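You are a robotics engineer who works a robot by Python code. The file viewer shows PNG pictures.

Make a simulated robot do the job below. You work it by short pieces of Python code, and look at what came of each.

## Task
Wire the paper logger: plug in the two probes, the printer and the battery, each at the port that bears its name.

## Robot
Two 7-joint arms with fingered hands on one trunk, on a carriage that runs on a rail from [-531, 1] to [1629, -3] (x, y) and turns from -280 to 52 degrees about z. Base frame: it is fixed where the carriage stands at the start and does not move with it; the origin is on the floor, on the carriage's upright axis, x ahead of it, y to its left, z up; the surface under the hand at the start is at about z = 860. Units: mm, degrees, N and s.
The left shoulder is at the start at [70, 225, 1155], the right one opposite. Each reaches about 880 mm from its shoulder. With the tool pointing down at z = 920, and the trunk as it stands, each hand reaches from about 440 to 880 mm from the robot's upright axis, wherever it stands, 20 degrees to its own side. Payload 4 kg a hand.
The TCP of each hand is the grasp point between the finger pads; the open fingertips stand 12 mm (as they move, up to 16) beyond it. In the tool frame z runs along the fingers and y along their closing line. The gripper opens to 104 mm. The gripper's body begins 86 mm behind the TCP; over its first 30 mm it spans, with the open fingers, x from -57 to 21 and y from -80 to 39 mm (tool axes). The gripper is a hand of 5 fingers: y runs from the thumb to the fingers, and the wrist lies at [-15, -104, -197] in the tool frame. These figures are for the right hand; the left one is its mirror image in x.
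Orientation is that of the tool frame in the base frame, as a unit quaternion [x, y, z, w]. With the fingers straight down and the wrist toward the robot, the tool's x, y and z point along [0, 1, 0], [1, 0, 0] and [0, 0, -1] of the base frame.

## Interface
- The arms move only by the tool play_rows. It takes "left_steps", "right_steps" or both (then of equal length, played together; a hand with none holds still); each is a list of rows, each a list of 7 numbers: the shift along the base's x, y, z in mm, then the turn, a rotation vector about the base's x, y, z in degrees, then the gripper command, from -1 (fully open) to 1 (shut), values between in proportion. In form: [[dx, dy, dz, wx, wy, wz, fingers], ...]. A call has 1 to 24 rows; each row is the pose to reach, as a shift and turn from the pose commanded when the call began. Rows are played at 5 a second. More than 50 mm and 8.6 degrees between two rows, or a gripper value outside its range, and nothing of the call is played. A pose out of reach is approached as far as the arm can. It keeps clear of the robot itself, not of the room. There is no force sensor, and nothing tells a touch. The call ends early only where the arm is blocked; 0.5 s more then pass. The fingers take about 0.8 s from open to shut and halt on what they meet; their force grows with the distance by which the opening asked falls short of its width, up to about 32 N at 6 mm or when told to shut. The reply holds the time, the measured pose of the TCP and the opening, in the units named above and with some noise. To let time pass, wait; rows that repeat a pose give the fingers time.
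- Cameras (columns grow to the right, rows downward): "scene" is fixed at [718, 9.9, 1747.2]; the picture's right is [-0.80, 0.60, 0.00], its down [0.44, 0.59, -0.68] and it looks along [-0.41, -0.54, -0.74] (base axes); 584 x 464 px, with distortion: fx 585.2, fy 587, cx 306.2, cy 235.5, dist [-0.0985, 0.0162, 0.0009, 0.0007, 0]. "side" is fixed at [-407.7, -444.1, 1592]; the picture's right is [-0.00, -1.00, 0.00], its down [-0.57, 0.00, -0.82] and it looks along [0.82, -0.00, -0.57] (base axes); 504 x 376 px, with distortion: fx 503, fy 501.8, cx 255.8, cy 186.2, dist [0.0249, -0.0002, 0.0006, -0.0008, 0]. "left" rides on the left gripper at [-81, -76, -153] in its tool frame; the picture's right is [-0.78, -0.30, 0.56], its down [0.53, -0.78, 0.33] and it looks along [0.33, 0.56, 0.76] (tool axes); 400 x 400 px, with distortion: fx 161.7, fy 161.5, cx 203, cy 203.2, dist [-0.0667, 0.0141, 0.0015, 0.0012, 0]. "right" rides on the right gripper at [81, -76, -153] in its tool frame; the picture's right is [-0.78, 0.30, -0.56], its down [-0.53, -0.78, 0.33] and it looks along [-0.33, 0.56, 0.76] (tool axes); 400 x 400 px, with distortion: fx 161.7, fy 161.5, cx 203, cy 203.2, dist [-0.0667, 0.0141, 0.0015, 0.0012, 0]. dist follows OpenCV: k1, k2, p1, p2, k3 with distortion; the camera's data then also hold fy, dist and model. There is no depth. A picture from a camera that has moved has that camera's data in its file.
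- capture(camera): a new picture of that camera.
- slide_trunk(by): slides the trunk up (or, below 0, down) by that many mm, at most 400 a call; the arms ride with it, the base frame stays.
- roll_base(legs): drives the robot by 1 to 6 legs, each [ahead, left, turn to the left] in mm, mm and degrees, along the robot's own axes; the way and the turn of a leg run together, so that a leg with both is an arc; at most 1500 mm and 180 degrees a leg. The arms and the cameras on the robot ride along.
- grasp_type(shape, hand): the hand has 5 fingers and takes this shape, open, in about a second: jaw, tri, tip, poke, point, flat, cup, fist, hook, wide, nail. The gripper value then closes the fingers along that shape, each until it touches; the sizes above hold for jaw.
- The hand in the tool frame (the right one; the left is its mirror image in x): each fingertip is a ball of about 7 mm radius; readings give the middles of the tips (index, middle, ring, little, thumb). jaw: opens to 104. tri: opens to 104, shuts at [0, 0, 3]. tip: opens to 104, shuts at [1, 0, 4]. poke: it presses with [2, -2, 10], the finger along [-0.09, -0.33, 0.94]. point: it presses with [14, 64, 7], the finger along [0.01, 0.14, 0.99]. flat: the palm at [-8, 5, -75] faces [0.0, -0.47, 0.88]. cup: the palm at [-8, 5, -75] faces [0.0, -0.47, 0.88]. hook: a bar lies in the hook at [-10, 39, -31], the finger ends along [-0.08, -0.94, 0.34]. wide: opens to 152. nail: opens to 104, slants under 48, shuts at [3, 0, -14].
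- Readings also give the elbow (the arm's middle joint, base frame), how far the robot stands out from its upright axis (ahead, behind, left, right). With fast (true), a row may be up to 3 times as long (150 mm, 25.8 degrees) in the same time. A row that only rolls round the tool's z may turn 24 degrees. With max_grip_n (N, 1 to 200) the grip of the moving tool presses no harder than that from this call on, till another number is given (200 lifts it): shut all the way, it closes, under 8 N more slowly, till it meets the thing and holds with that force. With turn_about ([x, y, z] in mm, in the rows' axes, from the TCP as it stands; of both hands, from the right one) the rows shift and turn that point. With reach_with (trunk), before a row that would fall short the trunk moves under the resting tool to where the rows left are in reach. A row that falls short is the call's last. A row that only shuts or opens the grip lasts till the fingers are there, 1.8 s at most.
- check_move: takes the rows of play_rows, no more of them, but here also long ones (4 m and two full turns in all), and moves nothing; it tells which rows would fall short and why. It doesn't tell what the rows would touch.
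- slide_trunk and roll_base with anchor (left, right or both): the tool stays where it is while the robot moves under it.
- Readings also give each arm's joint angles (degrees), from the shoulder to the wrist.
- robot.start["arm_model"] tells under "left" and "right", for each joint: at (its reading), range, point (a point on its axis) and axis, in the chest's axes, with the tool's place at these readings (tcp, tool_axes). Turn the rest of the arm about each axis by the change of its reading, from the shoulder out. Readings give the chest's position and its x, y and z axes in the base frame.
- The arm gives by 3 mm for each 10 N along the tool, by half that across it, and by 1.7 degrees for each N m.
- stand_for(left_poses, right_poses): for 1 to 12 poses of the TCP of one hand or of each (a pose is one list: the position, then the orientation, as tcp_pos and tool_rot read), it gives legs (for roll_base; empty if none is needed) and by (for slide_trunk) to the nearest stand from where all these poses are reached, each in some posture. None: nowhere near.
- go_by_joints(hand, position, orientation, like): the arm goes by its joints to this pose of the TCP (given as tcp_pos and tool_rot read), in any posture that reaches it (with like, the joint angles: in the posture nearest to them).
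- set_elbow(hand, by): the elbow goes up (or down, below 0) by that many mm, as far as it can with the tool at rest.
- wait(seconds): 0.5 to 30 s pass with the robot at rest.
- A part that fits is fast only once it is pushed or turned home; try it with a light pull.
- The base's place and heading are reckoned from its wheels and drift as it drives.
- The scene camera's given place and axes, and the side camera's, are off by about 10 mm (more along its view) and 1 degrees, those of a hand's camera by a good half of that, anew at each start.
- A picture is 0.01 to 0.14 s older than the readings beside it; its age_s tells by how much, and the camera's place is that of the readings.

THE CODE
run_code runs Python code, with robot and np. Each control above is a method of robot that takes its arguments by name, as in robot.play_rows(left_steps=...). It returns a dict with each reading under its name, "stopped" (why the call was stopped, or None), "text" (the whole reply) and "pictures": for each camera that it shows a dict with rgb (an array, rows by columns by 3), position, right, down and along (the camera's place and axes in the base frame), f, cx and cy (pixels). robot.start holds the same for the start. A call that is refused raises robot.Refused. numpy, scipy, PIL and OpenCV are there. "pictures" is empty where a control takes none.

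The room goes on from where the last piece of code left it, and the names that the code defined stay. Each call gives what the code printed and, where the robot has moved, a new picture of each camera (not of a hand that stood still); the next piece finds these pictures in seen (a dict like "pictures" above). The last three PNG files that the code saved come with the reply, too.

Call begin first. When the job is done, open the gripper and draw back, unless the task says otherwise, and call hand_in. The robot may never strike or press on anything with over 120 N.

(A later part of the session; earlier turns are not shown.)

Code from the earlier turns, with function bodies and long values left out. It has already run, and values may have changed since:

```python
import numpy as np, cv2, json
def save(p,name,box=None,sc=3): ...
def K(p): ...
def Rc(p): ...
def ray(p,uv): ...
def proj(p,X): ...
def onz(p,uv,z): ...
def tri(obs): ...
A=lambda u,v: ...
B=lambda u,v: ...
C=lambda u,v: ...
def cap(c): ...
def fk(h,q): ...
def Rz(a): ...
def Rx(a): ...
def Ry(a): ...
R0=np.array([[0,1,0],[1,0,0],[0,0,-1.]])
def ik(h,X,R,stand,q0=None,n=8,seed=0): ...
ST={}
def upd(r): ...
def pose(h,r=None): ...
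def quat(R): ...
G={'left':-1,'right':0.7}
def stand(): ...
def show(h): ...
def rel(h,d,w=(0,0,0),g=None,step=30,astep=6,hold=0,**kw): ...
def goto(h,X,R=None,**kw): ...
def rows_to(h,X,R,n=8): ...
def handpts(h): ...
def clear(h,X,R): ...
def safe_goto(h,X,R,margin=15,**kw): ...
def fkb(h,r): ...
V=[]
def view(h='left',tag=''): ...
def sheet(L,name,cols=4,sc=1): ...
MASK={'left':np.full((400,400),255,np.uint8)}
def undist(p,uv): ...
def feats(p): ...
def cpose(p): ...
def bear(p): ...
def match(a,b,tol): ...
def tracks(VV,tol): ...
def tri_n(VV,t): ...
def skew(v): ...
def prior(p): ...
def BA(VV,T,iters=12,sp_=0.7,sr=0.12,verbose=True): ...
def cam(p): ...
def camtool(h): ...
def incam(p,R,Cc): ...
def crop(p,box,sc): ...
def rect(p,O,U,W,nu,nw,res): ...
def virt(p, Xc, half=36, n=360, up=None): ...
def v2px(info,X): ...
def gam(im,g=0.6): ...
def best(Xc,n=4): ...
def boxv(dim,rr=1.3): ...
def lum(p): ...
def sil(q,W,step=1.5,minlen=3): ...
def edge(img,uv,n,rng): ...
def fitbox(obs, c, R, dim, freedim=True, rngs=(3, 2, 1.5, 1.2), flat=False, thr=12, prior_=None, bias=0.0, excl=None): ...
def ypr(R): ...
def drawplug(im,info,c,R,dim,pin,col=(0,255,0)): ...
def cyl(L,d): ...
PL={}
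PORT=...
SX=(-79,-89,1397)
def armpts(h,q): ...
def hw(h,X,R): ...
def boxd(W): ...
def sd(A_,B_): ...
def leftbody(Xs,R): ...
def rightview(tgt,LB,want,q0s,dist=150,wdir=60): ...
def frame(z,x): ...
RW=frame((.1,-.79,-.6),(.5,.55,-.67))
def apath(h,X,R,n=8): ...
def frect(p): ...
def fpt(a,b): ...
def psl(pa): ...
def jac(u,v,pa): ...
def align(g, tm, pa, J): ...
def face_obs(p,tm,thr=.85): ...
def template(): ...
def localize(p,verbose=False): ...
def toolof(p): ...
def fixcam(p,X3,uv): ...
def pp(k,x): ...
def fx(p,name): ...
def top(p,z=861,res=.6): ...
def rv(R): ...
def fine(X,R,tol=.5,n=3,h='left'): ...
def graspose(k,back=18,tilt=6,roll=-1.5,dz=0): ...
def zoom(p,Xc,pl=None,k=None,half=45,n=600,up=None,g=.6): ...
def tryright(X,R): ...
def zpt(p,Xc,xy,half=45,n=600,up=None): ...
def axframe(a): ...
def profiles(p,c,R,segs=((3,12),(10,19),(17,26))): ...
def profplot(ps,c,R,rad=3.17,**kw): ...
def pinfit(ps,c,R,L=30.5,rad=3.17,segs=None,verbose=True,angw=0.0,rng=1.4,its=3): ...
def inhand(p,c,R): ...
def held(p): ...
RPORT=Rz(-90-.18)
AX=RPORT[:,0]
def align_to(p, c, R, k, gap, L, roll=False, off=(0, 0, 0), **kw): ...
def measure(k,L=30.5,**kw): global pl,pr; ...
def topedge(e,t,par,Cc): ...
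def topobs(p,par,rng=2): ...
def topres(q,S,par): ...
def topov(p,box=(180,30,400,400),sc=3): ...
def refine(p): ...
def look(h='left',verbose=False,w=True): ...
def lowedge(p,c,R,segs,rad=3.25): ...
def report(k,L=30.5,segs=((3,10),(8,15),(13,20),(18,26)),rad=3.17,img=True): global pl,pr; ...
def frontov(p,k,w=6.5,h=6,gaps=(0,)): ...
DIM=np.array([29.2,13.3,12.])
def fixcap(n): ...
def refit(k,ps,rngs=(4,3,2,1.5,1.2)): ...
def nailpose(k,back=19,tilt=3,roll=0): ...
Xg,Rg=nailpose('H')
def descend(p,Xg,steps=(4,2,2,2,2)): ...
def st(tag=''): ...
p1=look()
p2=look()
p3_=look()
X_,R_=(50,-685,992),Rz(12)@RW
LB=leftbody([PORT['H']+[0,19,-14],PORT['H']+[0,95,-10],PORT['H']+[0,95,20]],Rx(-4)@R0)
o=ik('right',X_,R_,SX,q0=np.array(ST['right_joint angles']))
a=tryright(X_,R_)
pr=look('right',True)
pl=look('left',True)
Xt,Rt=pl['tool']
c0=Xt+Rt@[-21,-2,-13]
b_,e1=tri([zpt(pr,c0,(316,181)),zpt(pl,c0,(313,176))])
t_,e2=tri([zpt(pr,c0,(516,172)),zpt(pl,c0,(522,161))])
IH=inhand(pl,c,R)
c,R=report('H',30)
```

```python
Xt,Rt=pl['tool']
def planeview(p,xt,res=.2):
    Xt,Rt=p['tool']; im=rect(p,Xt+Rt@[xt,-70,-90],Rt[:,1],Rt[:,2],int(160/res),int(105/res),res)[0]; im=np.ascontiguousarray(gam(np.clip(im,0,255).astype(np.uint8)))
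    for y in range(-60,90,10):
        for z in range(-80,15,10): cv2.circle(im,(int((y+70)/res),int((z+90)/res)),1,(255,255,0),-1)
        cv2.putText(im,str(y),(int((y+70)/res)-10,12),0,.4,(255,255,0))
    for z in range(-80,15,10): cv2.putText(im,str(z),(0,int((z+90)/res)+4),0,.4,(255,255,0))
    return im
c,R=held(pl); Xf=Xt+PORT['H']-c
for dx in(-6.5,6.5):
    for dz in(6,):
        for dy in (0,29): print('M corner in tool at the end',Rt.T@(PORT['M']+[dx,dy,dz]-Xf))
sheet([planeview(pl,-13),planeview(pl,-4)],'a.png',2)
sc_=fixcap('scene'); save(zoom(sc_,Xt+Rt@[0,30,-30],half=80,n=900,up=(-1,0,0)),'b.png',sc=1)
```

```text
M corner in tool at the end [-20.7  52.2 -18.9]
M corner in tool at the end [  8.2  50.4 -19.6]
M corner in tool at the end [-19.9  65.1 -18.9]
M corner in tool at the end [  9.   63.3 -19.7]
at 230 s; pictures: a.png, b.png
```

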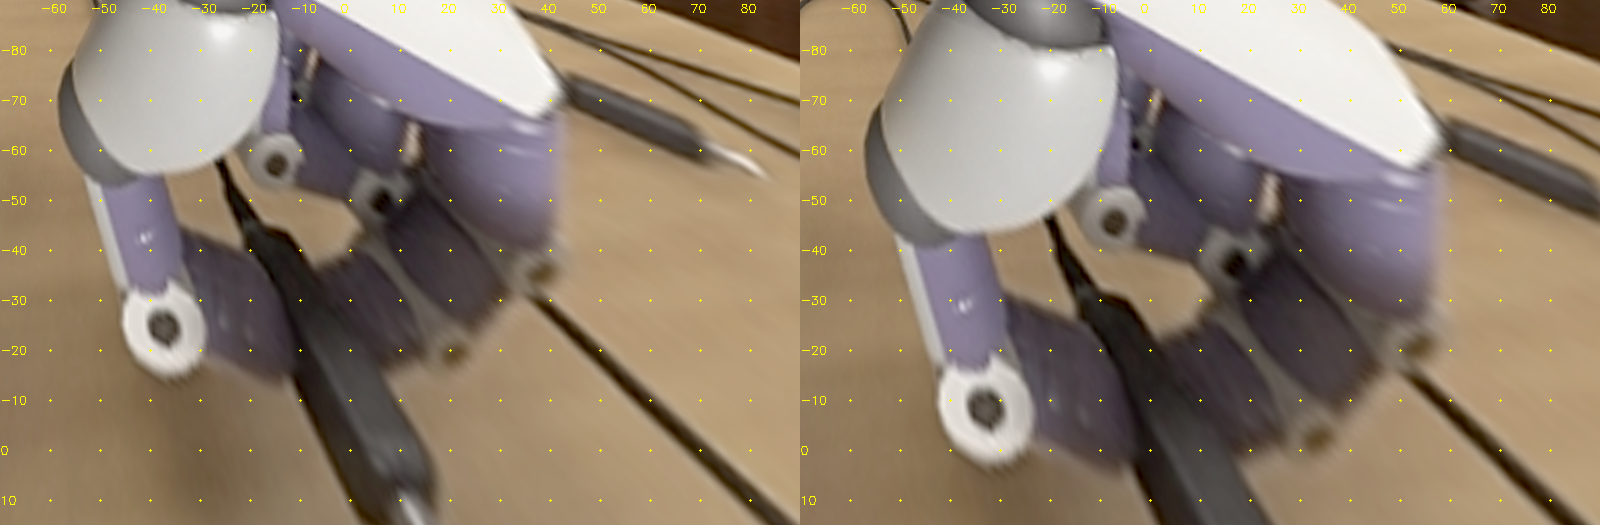

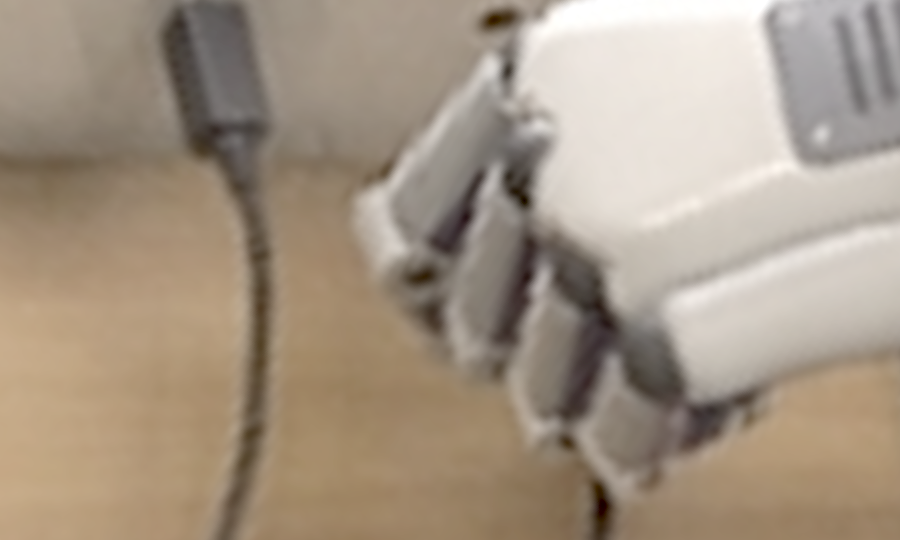

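```python
c,R=held(pl); IH=inhand(pl,c+[.1,0,-.2],R); c,R=held(pl)
align_to(pl,c,R,'H',3,30,step=4); c,R=report('H',30,img=False); zs=[zoom(pr,c)]
e=c+R[:,0]*30-PORT['H']
if max(abs(e[0]),abs(e[2]))>.6: rel('left',(-e[0]*.7,0,-e[2]*.7)); c,R=report('H',30,img=False)
for d in(5,5):
    y0=pl['tool'][0].copy(); rel('left',AX*d,step=1.7); c,R=report('H',30,img=False); print('   advance',(pl['tool'][0]-y0).round(2).tolist()); zs.append(zoom(pr,c,(c,R,DIM),'H'))
sheet(zs+[zoom(pl,c,(c,R,DIM),'H')],'a.png',2)
```

```text
move [0.32, -13.67, 0.34] [-0.01, 0.0, -0.25]
tip-port [0.9, 2.73, -0.68] ypr [0.08, 0.01, 0.12] sd [0.31, 0.19, 0.14] open 4.8 tips [[-3.1, 9.5, -12.4], [9.4, -3.9, -57.5], [-4.5, -14.0, -15.2]]
  right view: pin lower by [0.35, 0.15, -0.05, -0.05] [-0.31, -0.0, -0.95]
tip-port [0.11, 3.26, 0.5] ypr [0.05, 0.04, 0.11] sd [0.31, 0.19, 0.14] open 4.8 tips [[-3.1, 9.5, -12.4], [9.4, -3.9, -57.5], [-4.5, -14.0, -15.2]]
  right view: pin lower by [0.15, 0.15, 0.05, -0.05] [-0.3, -0.0, -0.95]
tip-port [0.21, -2.02, -0.04] ypr [0.08, 0.01, 0.14] sd [0.31, 0.18, 0.14] open 4.8 tips [[-3.1, 9.5, -12.4], [9.4, -3.9, -57.5], [-4.5, -14.0, -15.2]]
  right view: pin lower by [0.25, 0.25, 0.05, -0.25] [-0.31, -0.0, -0.95]
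   advance [0.08, -5.27, -0.51]
tip-port [0.85, -7.24, -0.03] ypr [0.15, -0.02, 0.11] sd [0.31, 0.2, 0.15] open 4.2 tips [[-4.4, 9.1, -11.7], [9.4, -3.9, -57.5], [-4.5, -14.0, -15.2]]
  right view: pin lower by [0.55, 0.55, 0.25, -0.05] [-0.3, -0.0, -0.95]
   advance [0.56, -5.21, 0.04]
at 236 s; pictures: scene, left, side, a.png
```

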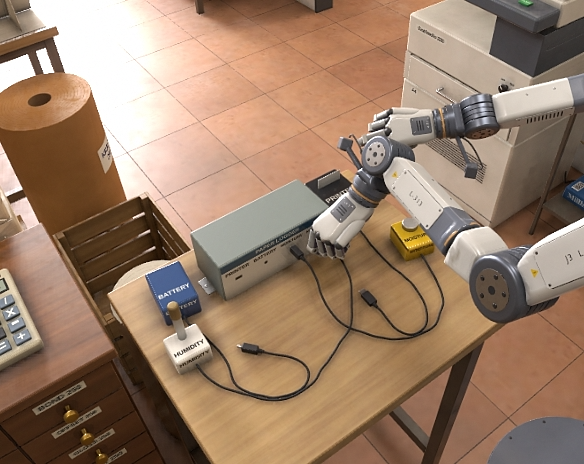

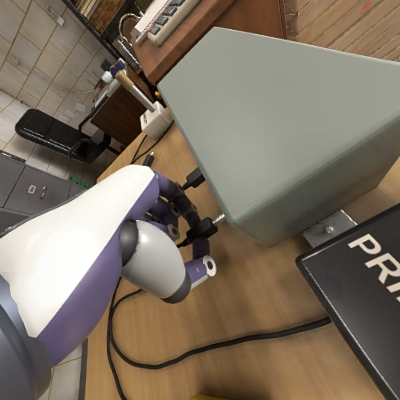

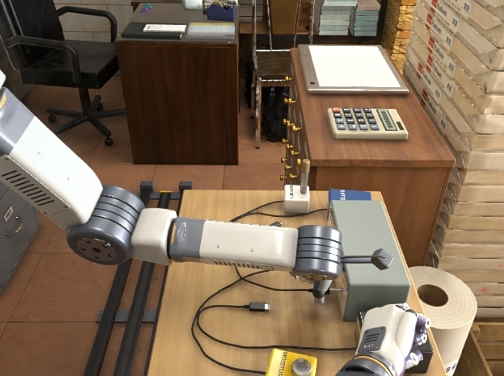

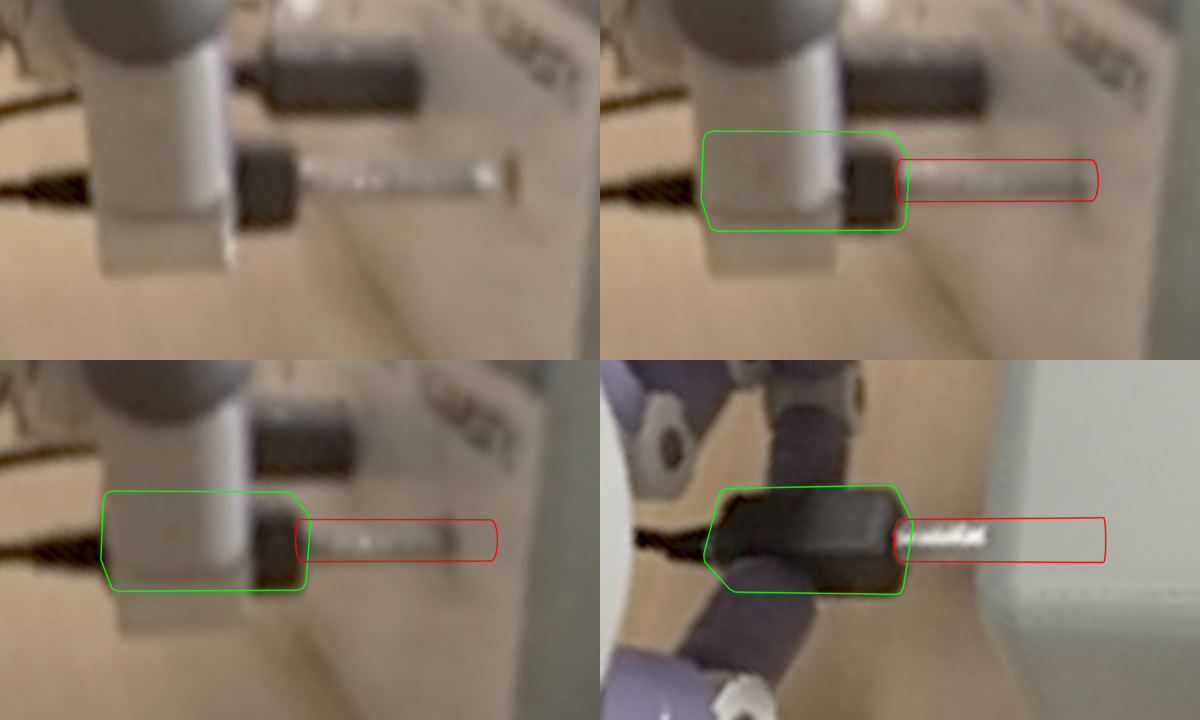

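```python
def push(k,L,steps,maxlag=6,lag0=0):
    global pl,pr
    y0=pl['tool'][0][1]; cmd=0; zs=[]
    for d in steps:
        r=rel('left',AX*d,step=1.7); cmd+=d; pr=look('right'); pl=look('left',w=False); c,R=held(pl); lag=lag0+cmd-(y0-pl['tool'][0][1])
        print('front-port',(c-PORT[k]).round(2).tolist(),'lag',round(lag,1),ypr(R),ST['left_opening'],np.array(ST['left_fingertips'])[[0,4]].tolist()); zs.append(frontov(pr,k,w=DIM[1]/2,h=DIM[2]/2,gaps=(0,29)))
        if lag>maxlag or r['stopped']: break
    return zs,lag
rel('left',(-.4,0,0),max_grip_n=22)
zs,lag=push('H',30,(6,6,4,4,3),maxlag=5); sheet(zs,'a.png',2)
```

```text
front-port [-0.35, 17.83, 0.23] lag 1.1 [-0.23, -0.05, 0.08] 4.6 [[-2.7, 8.7, -11.9], [-4.5, -14.0, -15.2]]
front-port [0.01, 13.58, -0.25] lag 2.8 [-0.3, 0.0, 0.08] 4.6 [[-2.7, 8.7, -11.9], [-4.5, -14.0, -15.2]]
front-port [0.63, 10.88, -0.1] lag 4.1 [-0.26, -0.06, 0.1] 4.6 [[-2.7, 8.7, -11.9], [-4.5, -14.0, -15.2]]
front-port [-0.62, 8.73, 0.05] lag 6.0 [-0.12, -0.1, 0.09] 4.7 [[-2.7, 8.7, -11.9], [-2.9, -14.3, -15.3]]
at 242 s; pictures: scene, left, side, a.png
```

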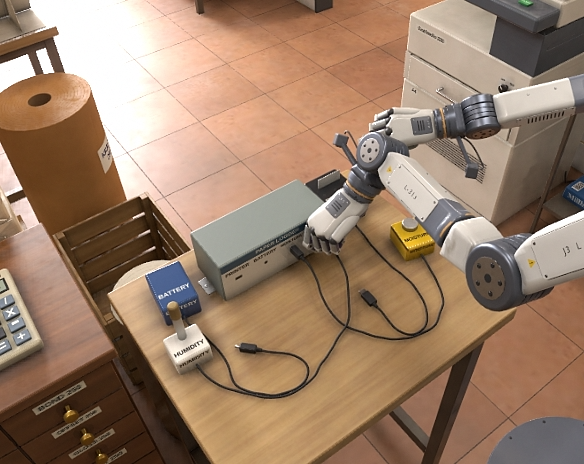

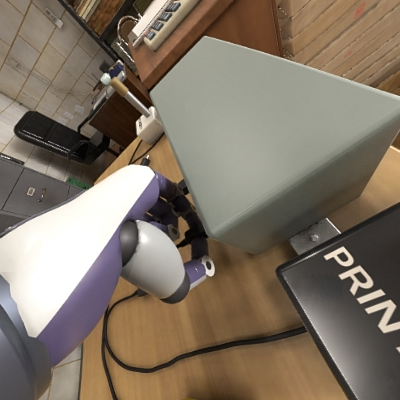

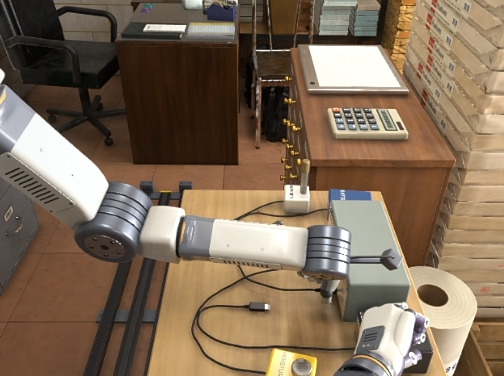

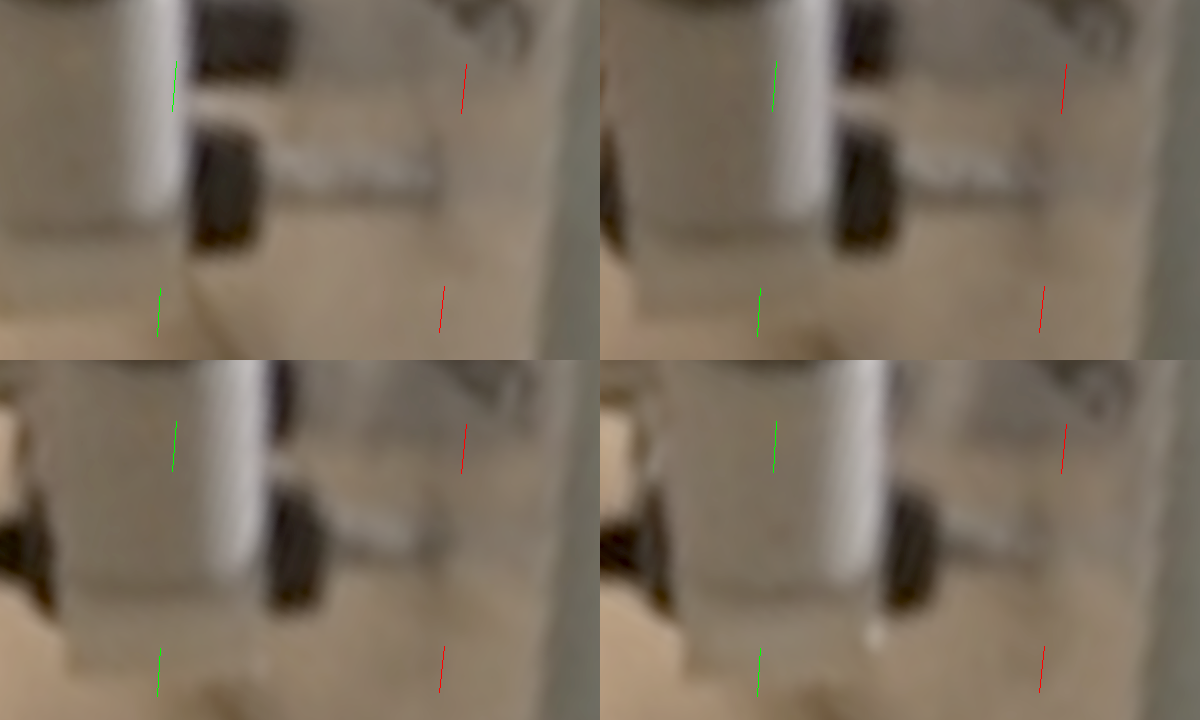

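```python
zs,lag=push('H',30,(3,3,3,2.5),maxlag=8,lag0=lag); sheet(zs,'a.png',2)
```

```text
front-port [0.51, 5.14, 0.07] lag 5.4 [-0.18, -0.12, 0.09] 4.7 [[-2.7, 8.7, -11.9], [-2.7, -13.3, -14.9]]
front-port [-0.05, 3.46, -0.08] lag 6.7 [-0.23, -0.01, 0.18] 4.1 [[-2.7, 8.7, -11.9], [-4.3, -13.7, -14.3]]
front-port [0.15, -1.1, 0.16] lag 5.1 [-0.24, 0.02, 0.14] 4.0 [[-2.7, 8.7, -11.9], [-4.3, -13.7, -14.3]]
front-port [0.36, -1.86, 0.13] lag 6.9 [-0.19, -0.09, 0.14] 4.0 [[-2.7, 8.7, -11.9], [-2.6, -14.1, -14.5]]
at 247 s; pictures: scene, left, side, a.png
```

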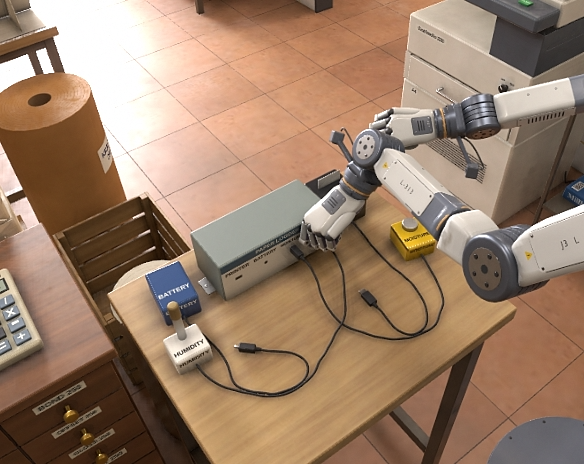

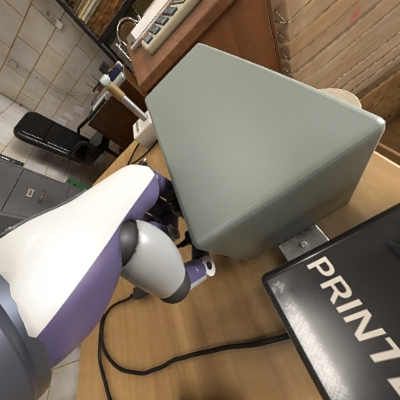

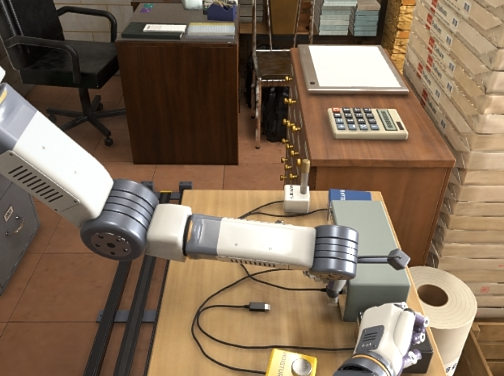

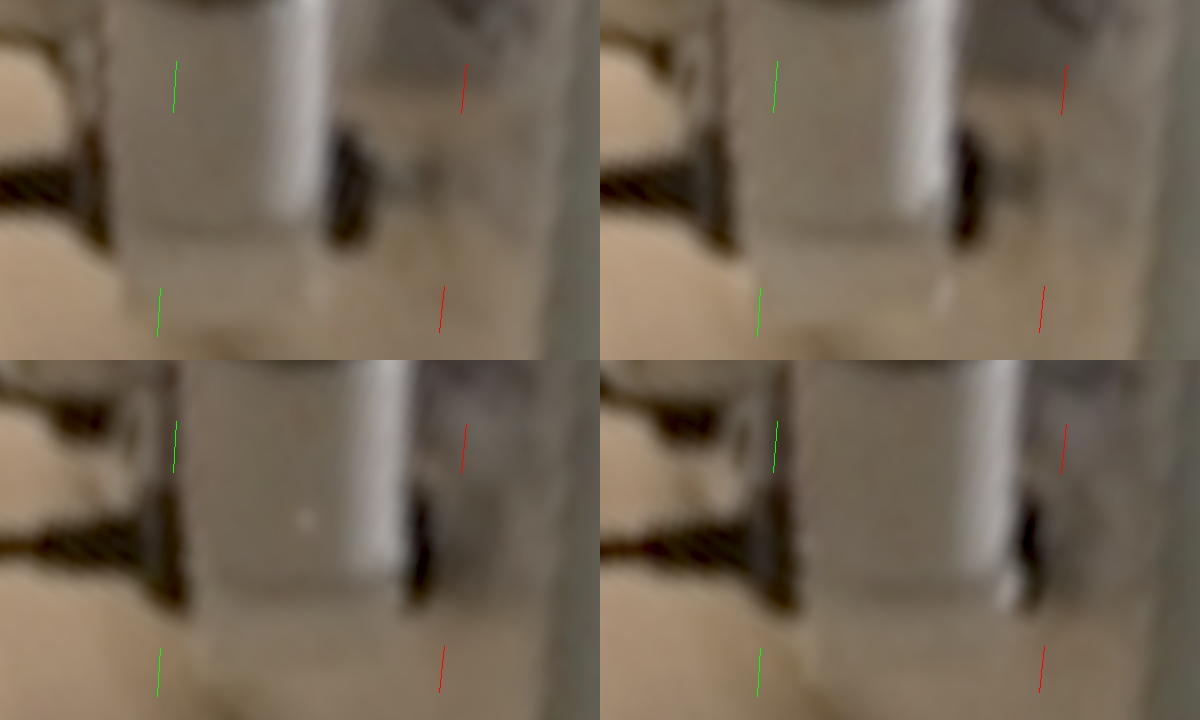

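```python
zs,lag=push('H',30,(1.5,),maxlag=9,lag0=lag)
rel('left',-AX*(lag-.5),step=2); p=look(); print((held(p)[0]-PORT['H']))
rel('left',(0,0,0),g=0.52,hold=4); p=look(); st(held(p)[0]-PORT['H'])
rel('left',(0,4,10),step=3); rel('left',(0,12,30),step=8)
goto('left',(270,-525,945),Rx(-25)@R0,step=15); pl=look('left',True); pr=look('right',True)
def seat(k,ps,dim):
    best_=None
    for roll in(-20,0,20):
        r=fitbox([(p,cam(p),MASK[p['h']]) for p in ps],PORT[k],RPORT@Rx(roll),dim,freedim=False,rngs=(2,1.5,1.2),thr=8)
        if best_ is None or r[3][0]/r[3][1]<best_[3][0]/best_[3][1]: best_=r
    c,R,d,e,_=best_; print(k,'front-port',(c-PORT[k]).round(2).tolist(),ypr(R),e); return [zoom(p,PORT[k]+[0,14,0],(c,R,d),k,half=30) for p in ps]
sheet(zs+[frontov(pr,'H',gaps=(0,29))]+seat('H',[pr,pl],DIM),'a.png',2); _=seat('M',[pr,pl],DIM)
```

```text
front-port [0.43, -2.14, 0.18] lag 8.1 [-0.17, -0.08, 0.16] 4.0 [[-2.7, 8.7, -11.9], [-2.6, -14.1, -14.5]]
[ 0.7 -1.1  0.3]
[-1.2 -2.6  0.5] 25.0 [[-2.3, 19.5, -14.5], [-2.0, -20.4, -15.7]]
left loc n 113 face 7 shift [-0.76, 0.82, 0.03] sd [0.08, 0.11, 0.2]
right loc n 219 face 0 shift [-0.02, 1.3, -1.1] sd [0.36, 0.25, 0.3]
H front-port [0.69, -0.55, -2.62] [-1.16, 1.63, 51.33] (0.073, 65)
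M front-port [0.05, 0.84, 0.23] [-0.11, 1.3, 2.64] (0.105, 49)
at 257 s; pictures: scene, left, side, a.png
```

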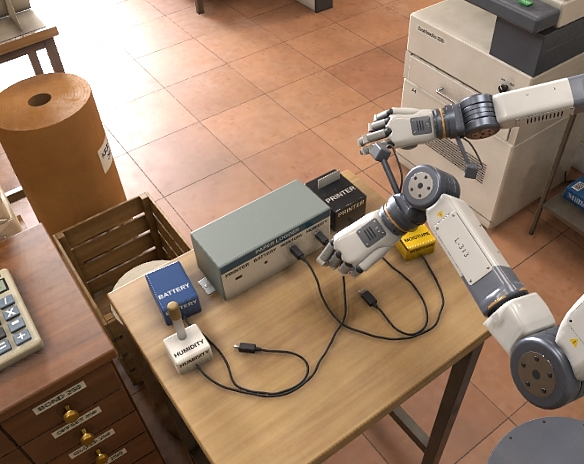

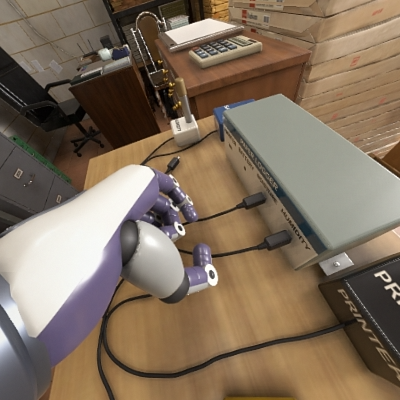

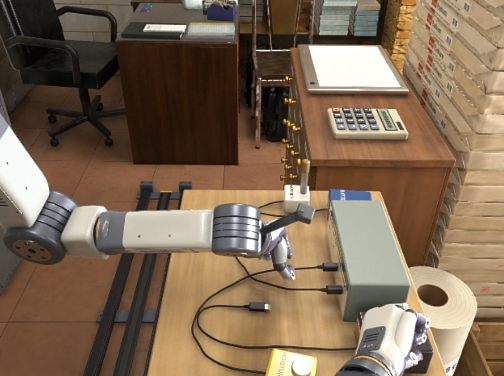

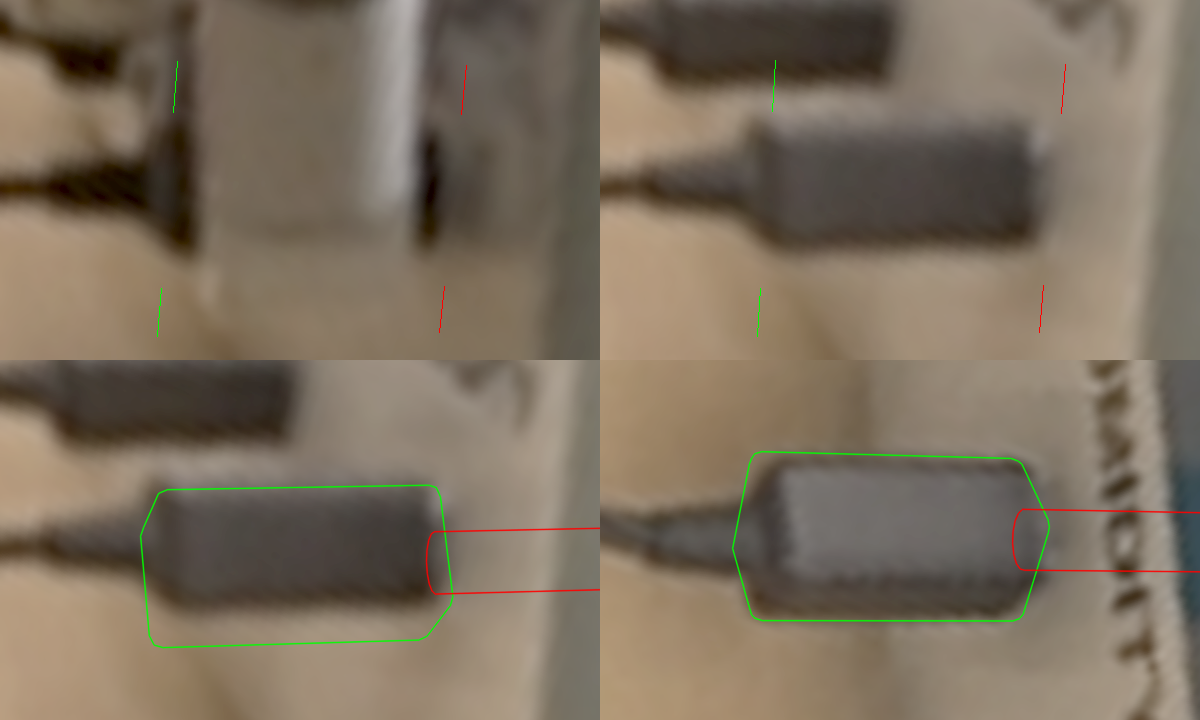

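```python
safe_goto('right',(-20,-680,1010),Rz(10)@RW)
goto('left',(330,-500,960),Rx(-10)@R0,step=20)
ps=[]
for X_,R_ in [((440,-455,915),Rz(-8)@Rx(5)@R0),((470,-450,905),Rz(5)@Rx(5)@R0),((475,-470,905),Rz(-50)@Rx(0)@R0)]:
    if safe_goto('left',X_,R_,step=20,margin=12): ps.append(look()); print(ps[-1]['C'])
ims=[gam(np.clip(rect(p,PORT['P']+[20,0,12],(-1,0,0),(0,0,-1),400,240,.1)[0],0,255).astype(np.uint8),.5) for p in ps+[V[14],V[9],V[17]]]
ims+=[cv2.resize(zoom(V[i],PL['P'][0],half=20,n=400),(400,240)) for i in(19,20,6)]
sheet(ims,'a.png',3,1.2)
```

```text
[ 359.5 -532.4 1044.1]
[ 410.9 -543.1 1034.5]
too close (np.float64(6.9), 'hum', 7)
at 263 s; pictures: scene, right, left, side, a.png
```

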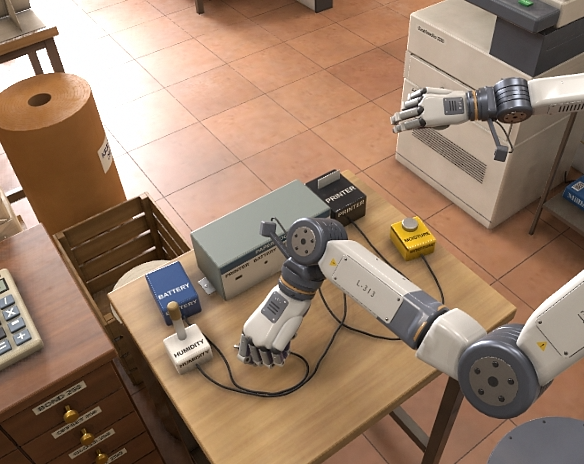

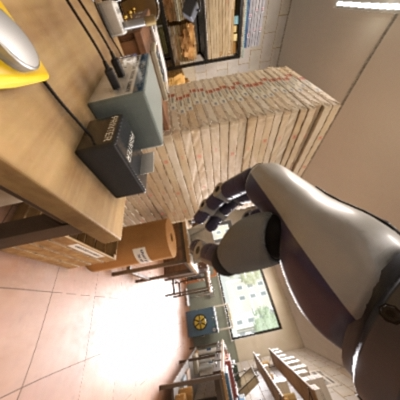

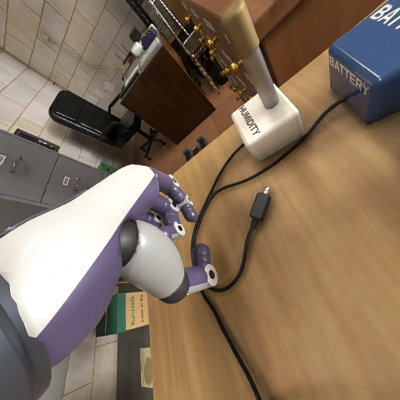

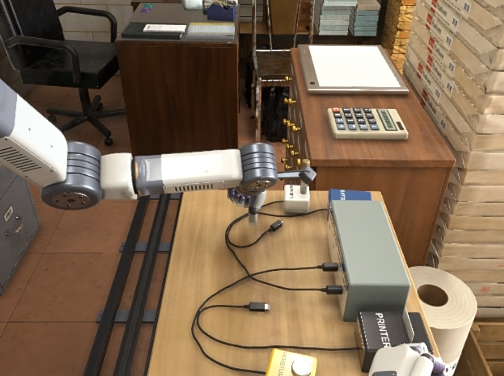

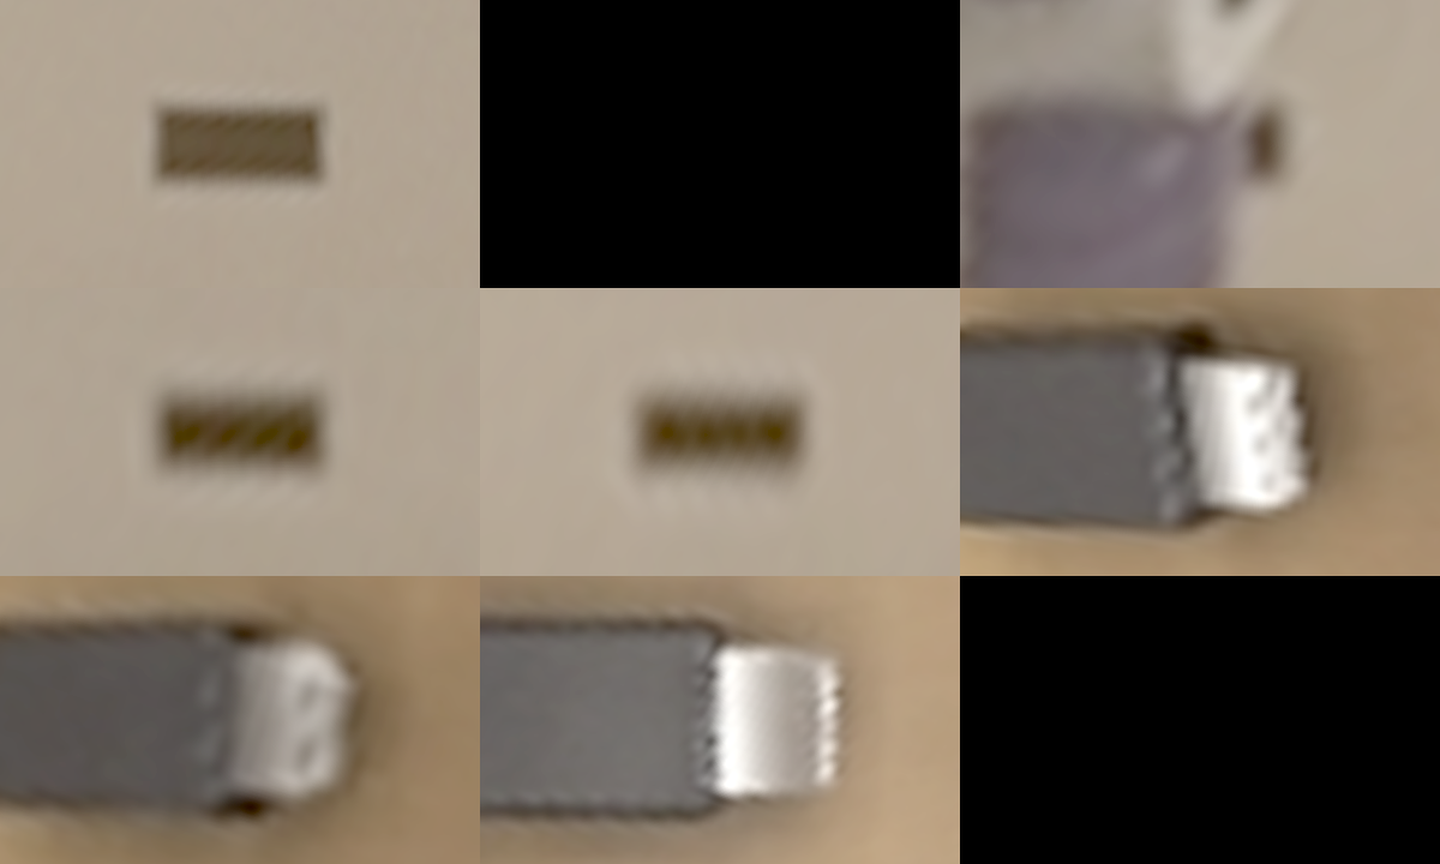

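```python
goto('left',(420,-460,960),Rx(-10)@R0,step=20); goto('left',(340,-470,950),Rx(-15)@R0,step=20); pa=look()
goto('left',(265,-450,945),Rx(-5)@R0,step=20); pb=look()
zs=refit('P',[pa,pb]); sheet(zs,'c.png',2)
def top2(p,z,x0=420,y0=-630,res=.35,nx=700,ny=800):
    im=np.ascontiguousarray(np.clip(rect(p,(x0,y0,z),(-1,0,0),(0,1,0),nx,ny,res)[0],0,255).astype(np.uint8))
    for x in range(0,660,20):
        cv2.putText(im,str(x),(int((x0-x)/res)-14,14),0,.45,(255,255,0))
        for y in range(-660,-260,20): cv2.circle(im,(int((x0-x)/res),int((y-y0)/res)),1,(0,0,255),-1)
    for y in range(-660,-260,20): cv2.putText(im,str(y),(0,int((y-y0)/res)+4),0,.45,(255,255,0))
    return im
sheet([top2(pa,861),top2(pb,861)],'a.png',2)
```

```text
P [ 244.8 -478.5  863.6] [-3.4, -0.01, 0.0] (0.098, 66)
at 269 s; pictures: scene, left, side, c.png, a.png
```

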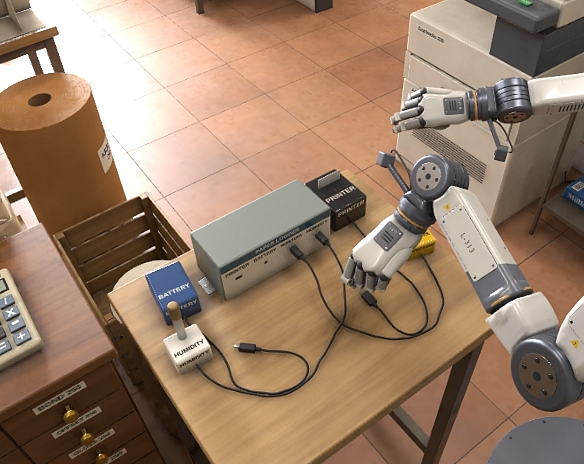

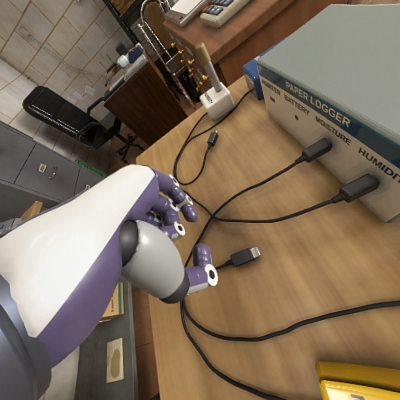

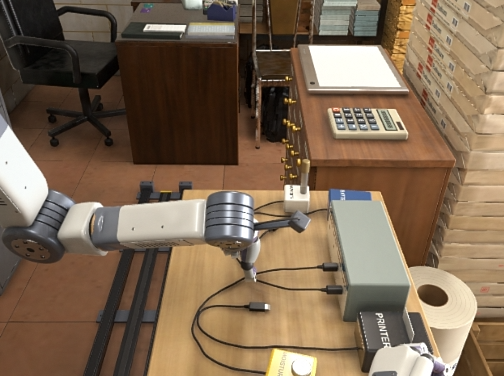

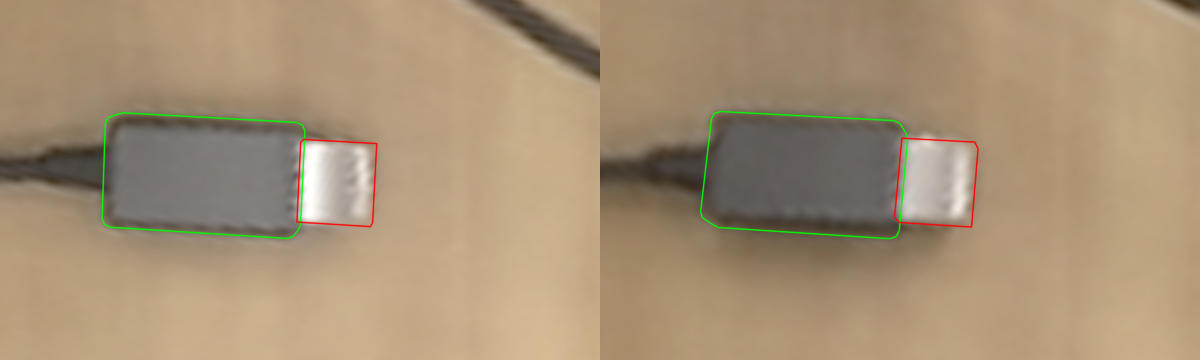

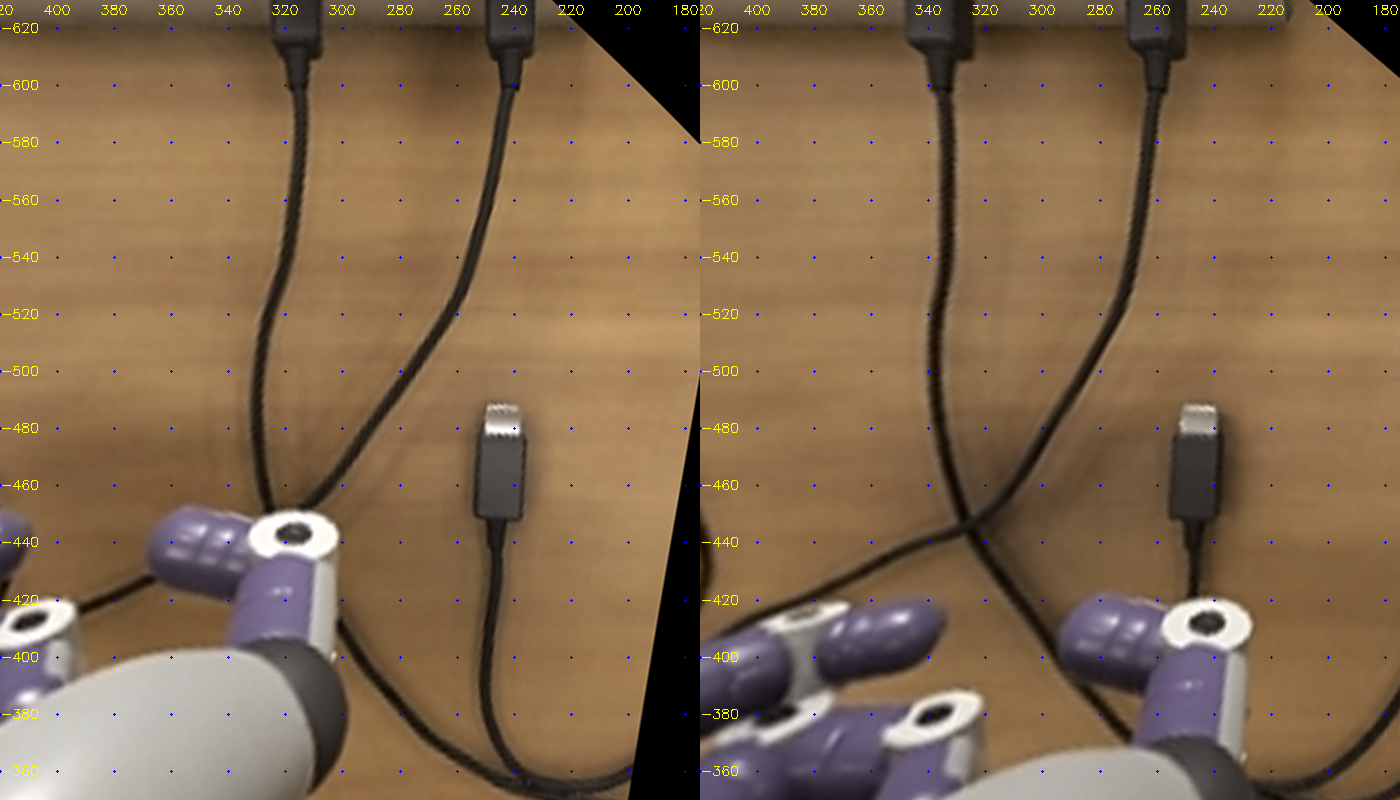

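```python
Xg,Rg=nailpose('P',back=19,tilt=3); Xg[2]-=.4; print(Xg)
G['left']=0.46
goto('left',Xg+[0,0,50],Rg,step=15); goto('left',Xg+[0,0,24],Rg,step=10); p=fine(Xg+[0,0,22],Rg,n=2,tol=.8); st()
rel('left',Xg+[0,0,5]-p['tool'][0],step=5); p=look(); print(p['tool'][0]-Xg)
rel('left',(*(Xg-p['tool'][0])[:2]*.7,-2)); p=look()
p,lag=descend(p,Xg,(2,1.5,1.5,1.5))
sheet([zoom(p,PL['P'][0]),zoom(p,PL['P'][0],PL['P'],'P')],'a.png',2)
```

```text
[ 246.1 -456.9  853.7]
 err [2.15, 0.57, -2.1] [0.03, -0.06, 0.18] sd [0.11, 0.12, 0.12]
 err [0.12, -0.48, -0.02] [0.01, -0.04, 0.18] sd [0.1, 0.12, 0.12]
 27.9 [[-1.6, 21.2, -13.4], [-2.3, -22.1, -14.6]]
[1.  0.  5.6]
 z [0.55, -0.87, 1.63] lag 0.05 [[-1.6, 21.2, -13.4], [-2.3, -22.1, -14.6]]
 z [0.94, -0.86, -0.29] lag -0.37 [[-1.6, 21.2, -13.4], [-2.3, -22.1, -14.6]]
 z [0.73, -0.81, -0.61] lag 0.81 [[-1.6, 21.2, -13.4], [-2.3, -22.1, -14.6]]
 z [0.26, -1.23, -1.01] lag 1.91 [[-1.6, 21.2, -13.4], [-2.3, -22.1, -14.6]]
at 279 s; pictures: scene, left, side, a.png
```

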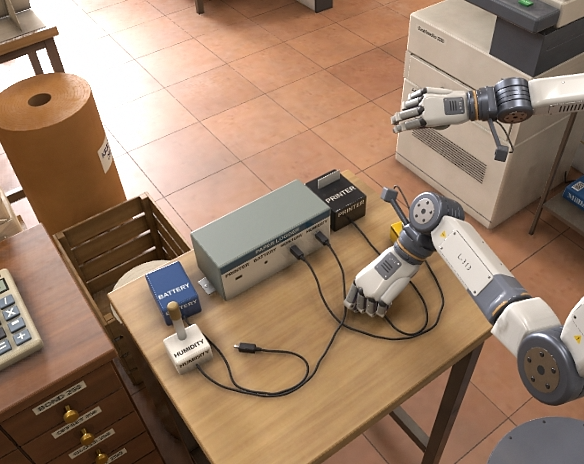

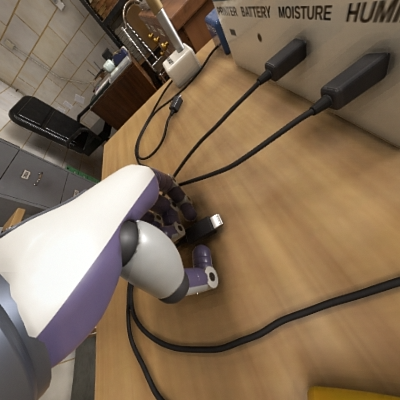

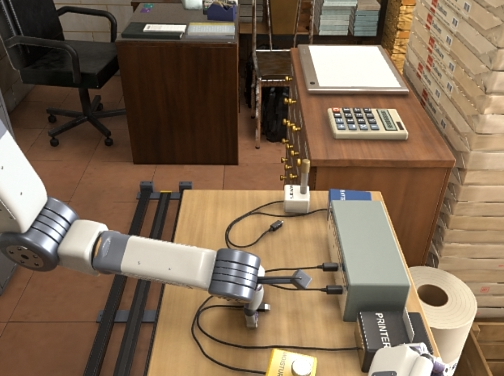

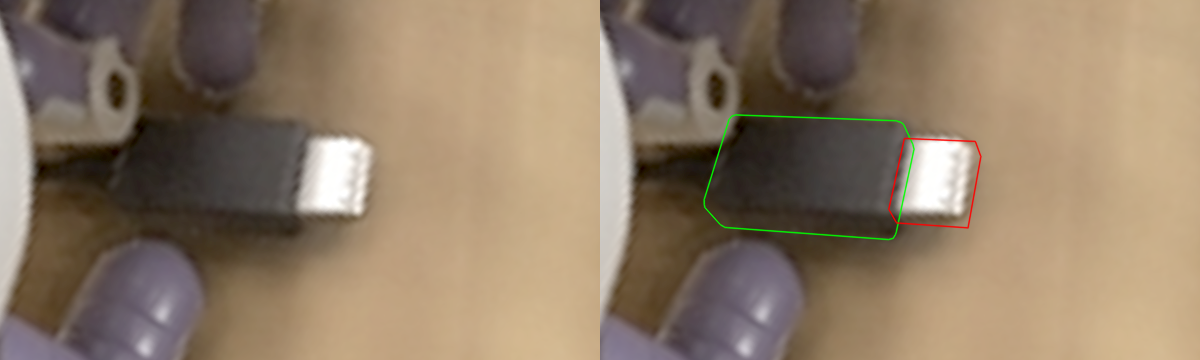

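```python
rel('left',(0,1.2,0.9)); 
rel('left',(0,0,0),g=1,hold=3,max_grip_n=5); p1=look(); st(p1['tool'][0]-Xg)
rel('left',(0,0,0),g=1,hold=3,max_grip_n=15); p2=look(); st(p2['tool'][0]-Xg)
rel('left',(0,0,16),step=4); p3_=look(); st(p3_['tool'][0]-Xg)
sheet([gam(crop(p,(165,190,250,270),6)[0]) for p in(p1,p2,p3_)],'a.png',3)
```

```text
[ 0.2  0.5 -1.2] 13.5 [[-4.0, 13.3, -14.1], [-2.6, -14.8, -15.4]]
[ 0.4  1.3 -0.9] 12.2 [[-4.0, 13.3, -14.1], [-2.6, -14.8, -15.4]]
[ 1.   0.4 13.3] 11.5 [[-3.5, 12.9, -12.8], [-2.3, -14.3, -14.9]]
at 284 s; pictures: scene, left, side, a.png
```

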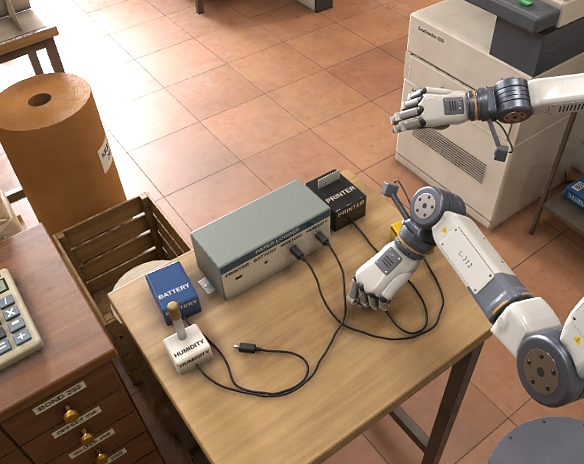

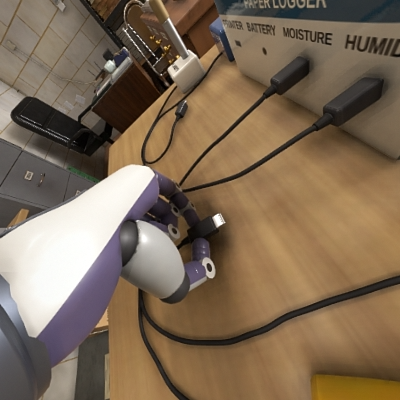

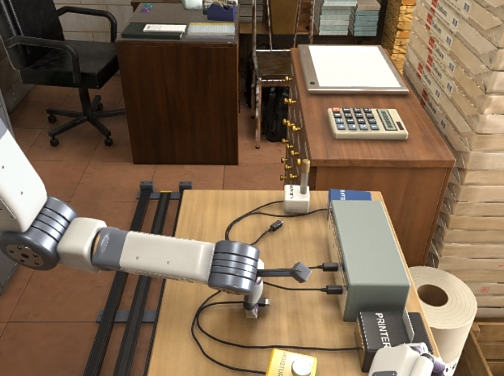

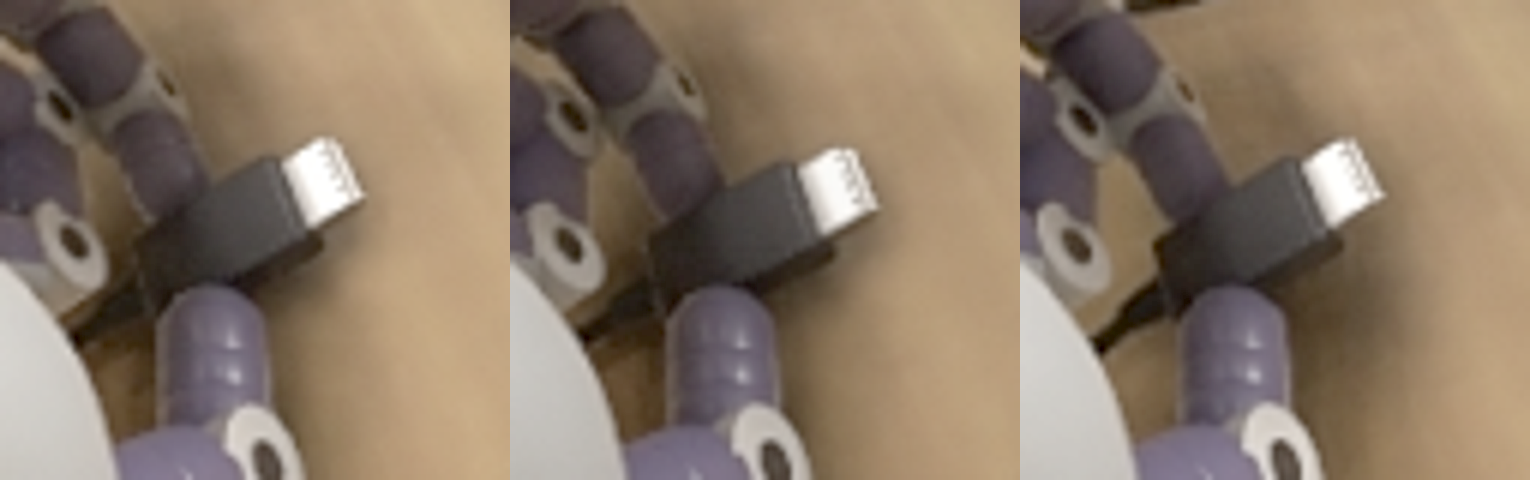

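```python
rel('left',(10,-5,65),step=8); st()
XL,RL_=np.array([275,-470,945.]),Rz(-50)@Rx(-3)@R0
LB=leftbody([XL],RL_); tgt=XL+RL_@[-25,0,-12]
q0s=[np.array(ST['right_joint angles'],float),np.array([37,2,-83,62,-48,23,-87.]),np.array([35,0,-50,60,0,10,-40.]),np.array([33,-1,-66,46,57,40,5.])]
for r_ in rightview(tgt,LB,(1,.15,-.15),q0s,wdir=40): print(round(r_[0]),r_[1],'X',r_[2],'cam',r_[4],'L',round(r_[5]),r_[6],'pen',round(r_[7],1),'dir',r_[8]*10,'z',r_[3][:,2]*10,'x',r_[3][:,0]*10)
print(ST['right_joint angles'])
```

```text
11.4 [[-3.5, 12.9, -12.8], [-2.2, -15.3, -14.4]]
0 [ 45.3  -9.2 -88.4  45.7 -45.5  54.3 -84.1] X [ 227.9 -360.3  986.1] cam [ 109.6 -507.7  980.3] L 150 [-0.8 -0.2] pen 0.0 dir [ 9.8  1.5 -1.5] z [9.1 3.  2.9] x [ 3.9 -8.5 -3.6]
26 [ 44.4  -8.6 -67.4  46.4 -15.   18.4 -16.3] X [ 199.5 -619.2 1044.9] cam [  66.3 -498.5  986.2] L 193 [-0.3 -0.9] pen 0.0 dir [ 9.9  0.7 -1.5] z [ 5.1 -8.2 -2.5] x [ 1.2  3.6 -9.3]
72 [ 45.9  -0.7 -73.7  57.3  11.4  12.  -27.8] X [ 164.7 -619.7 1050.2] cam [  43.  -484.   999.9] L 217 [-0.5 -0.9] pen 0.1 dir [ 9.8 -0.1 -1.9] z [ 4.8 -8.2 -3.2] x [ 2.   4.6 -8.7]
145 [ 46.7  -4.3 -83.5  42.1  27.5  20.6  19.1] X [ 162.9 -593.3  964. ] cam [  56.8 -443.  1007.6] L 210 [-0.7 -0.3] pen 0.2 dir [ 9.5 -2.  -2.3] z [ 6.3 -3.8 -6.8] x [ 4.6  8.8 -0.6]
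[45.6, 18.1, -70.2, 68.5, 21.5, -0.1, -14.0]
at 287 s; pictures: scene, left, side
```

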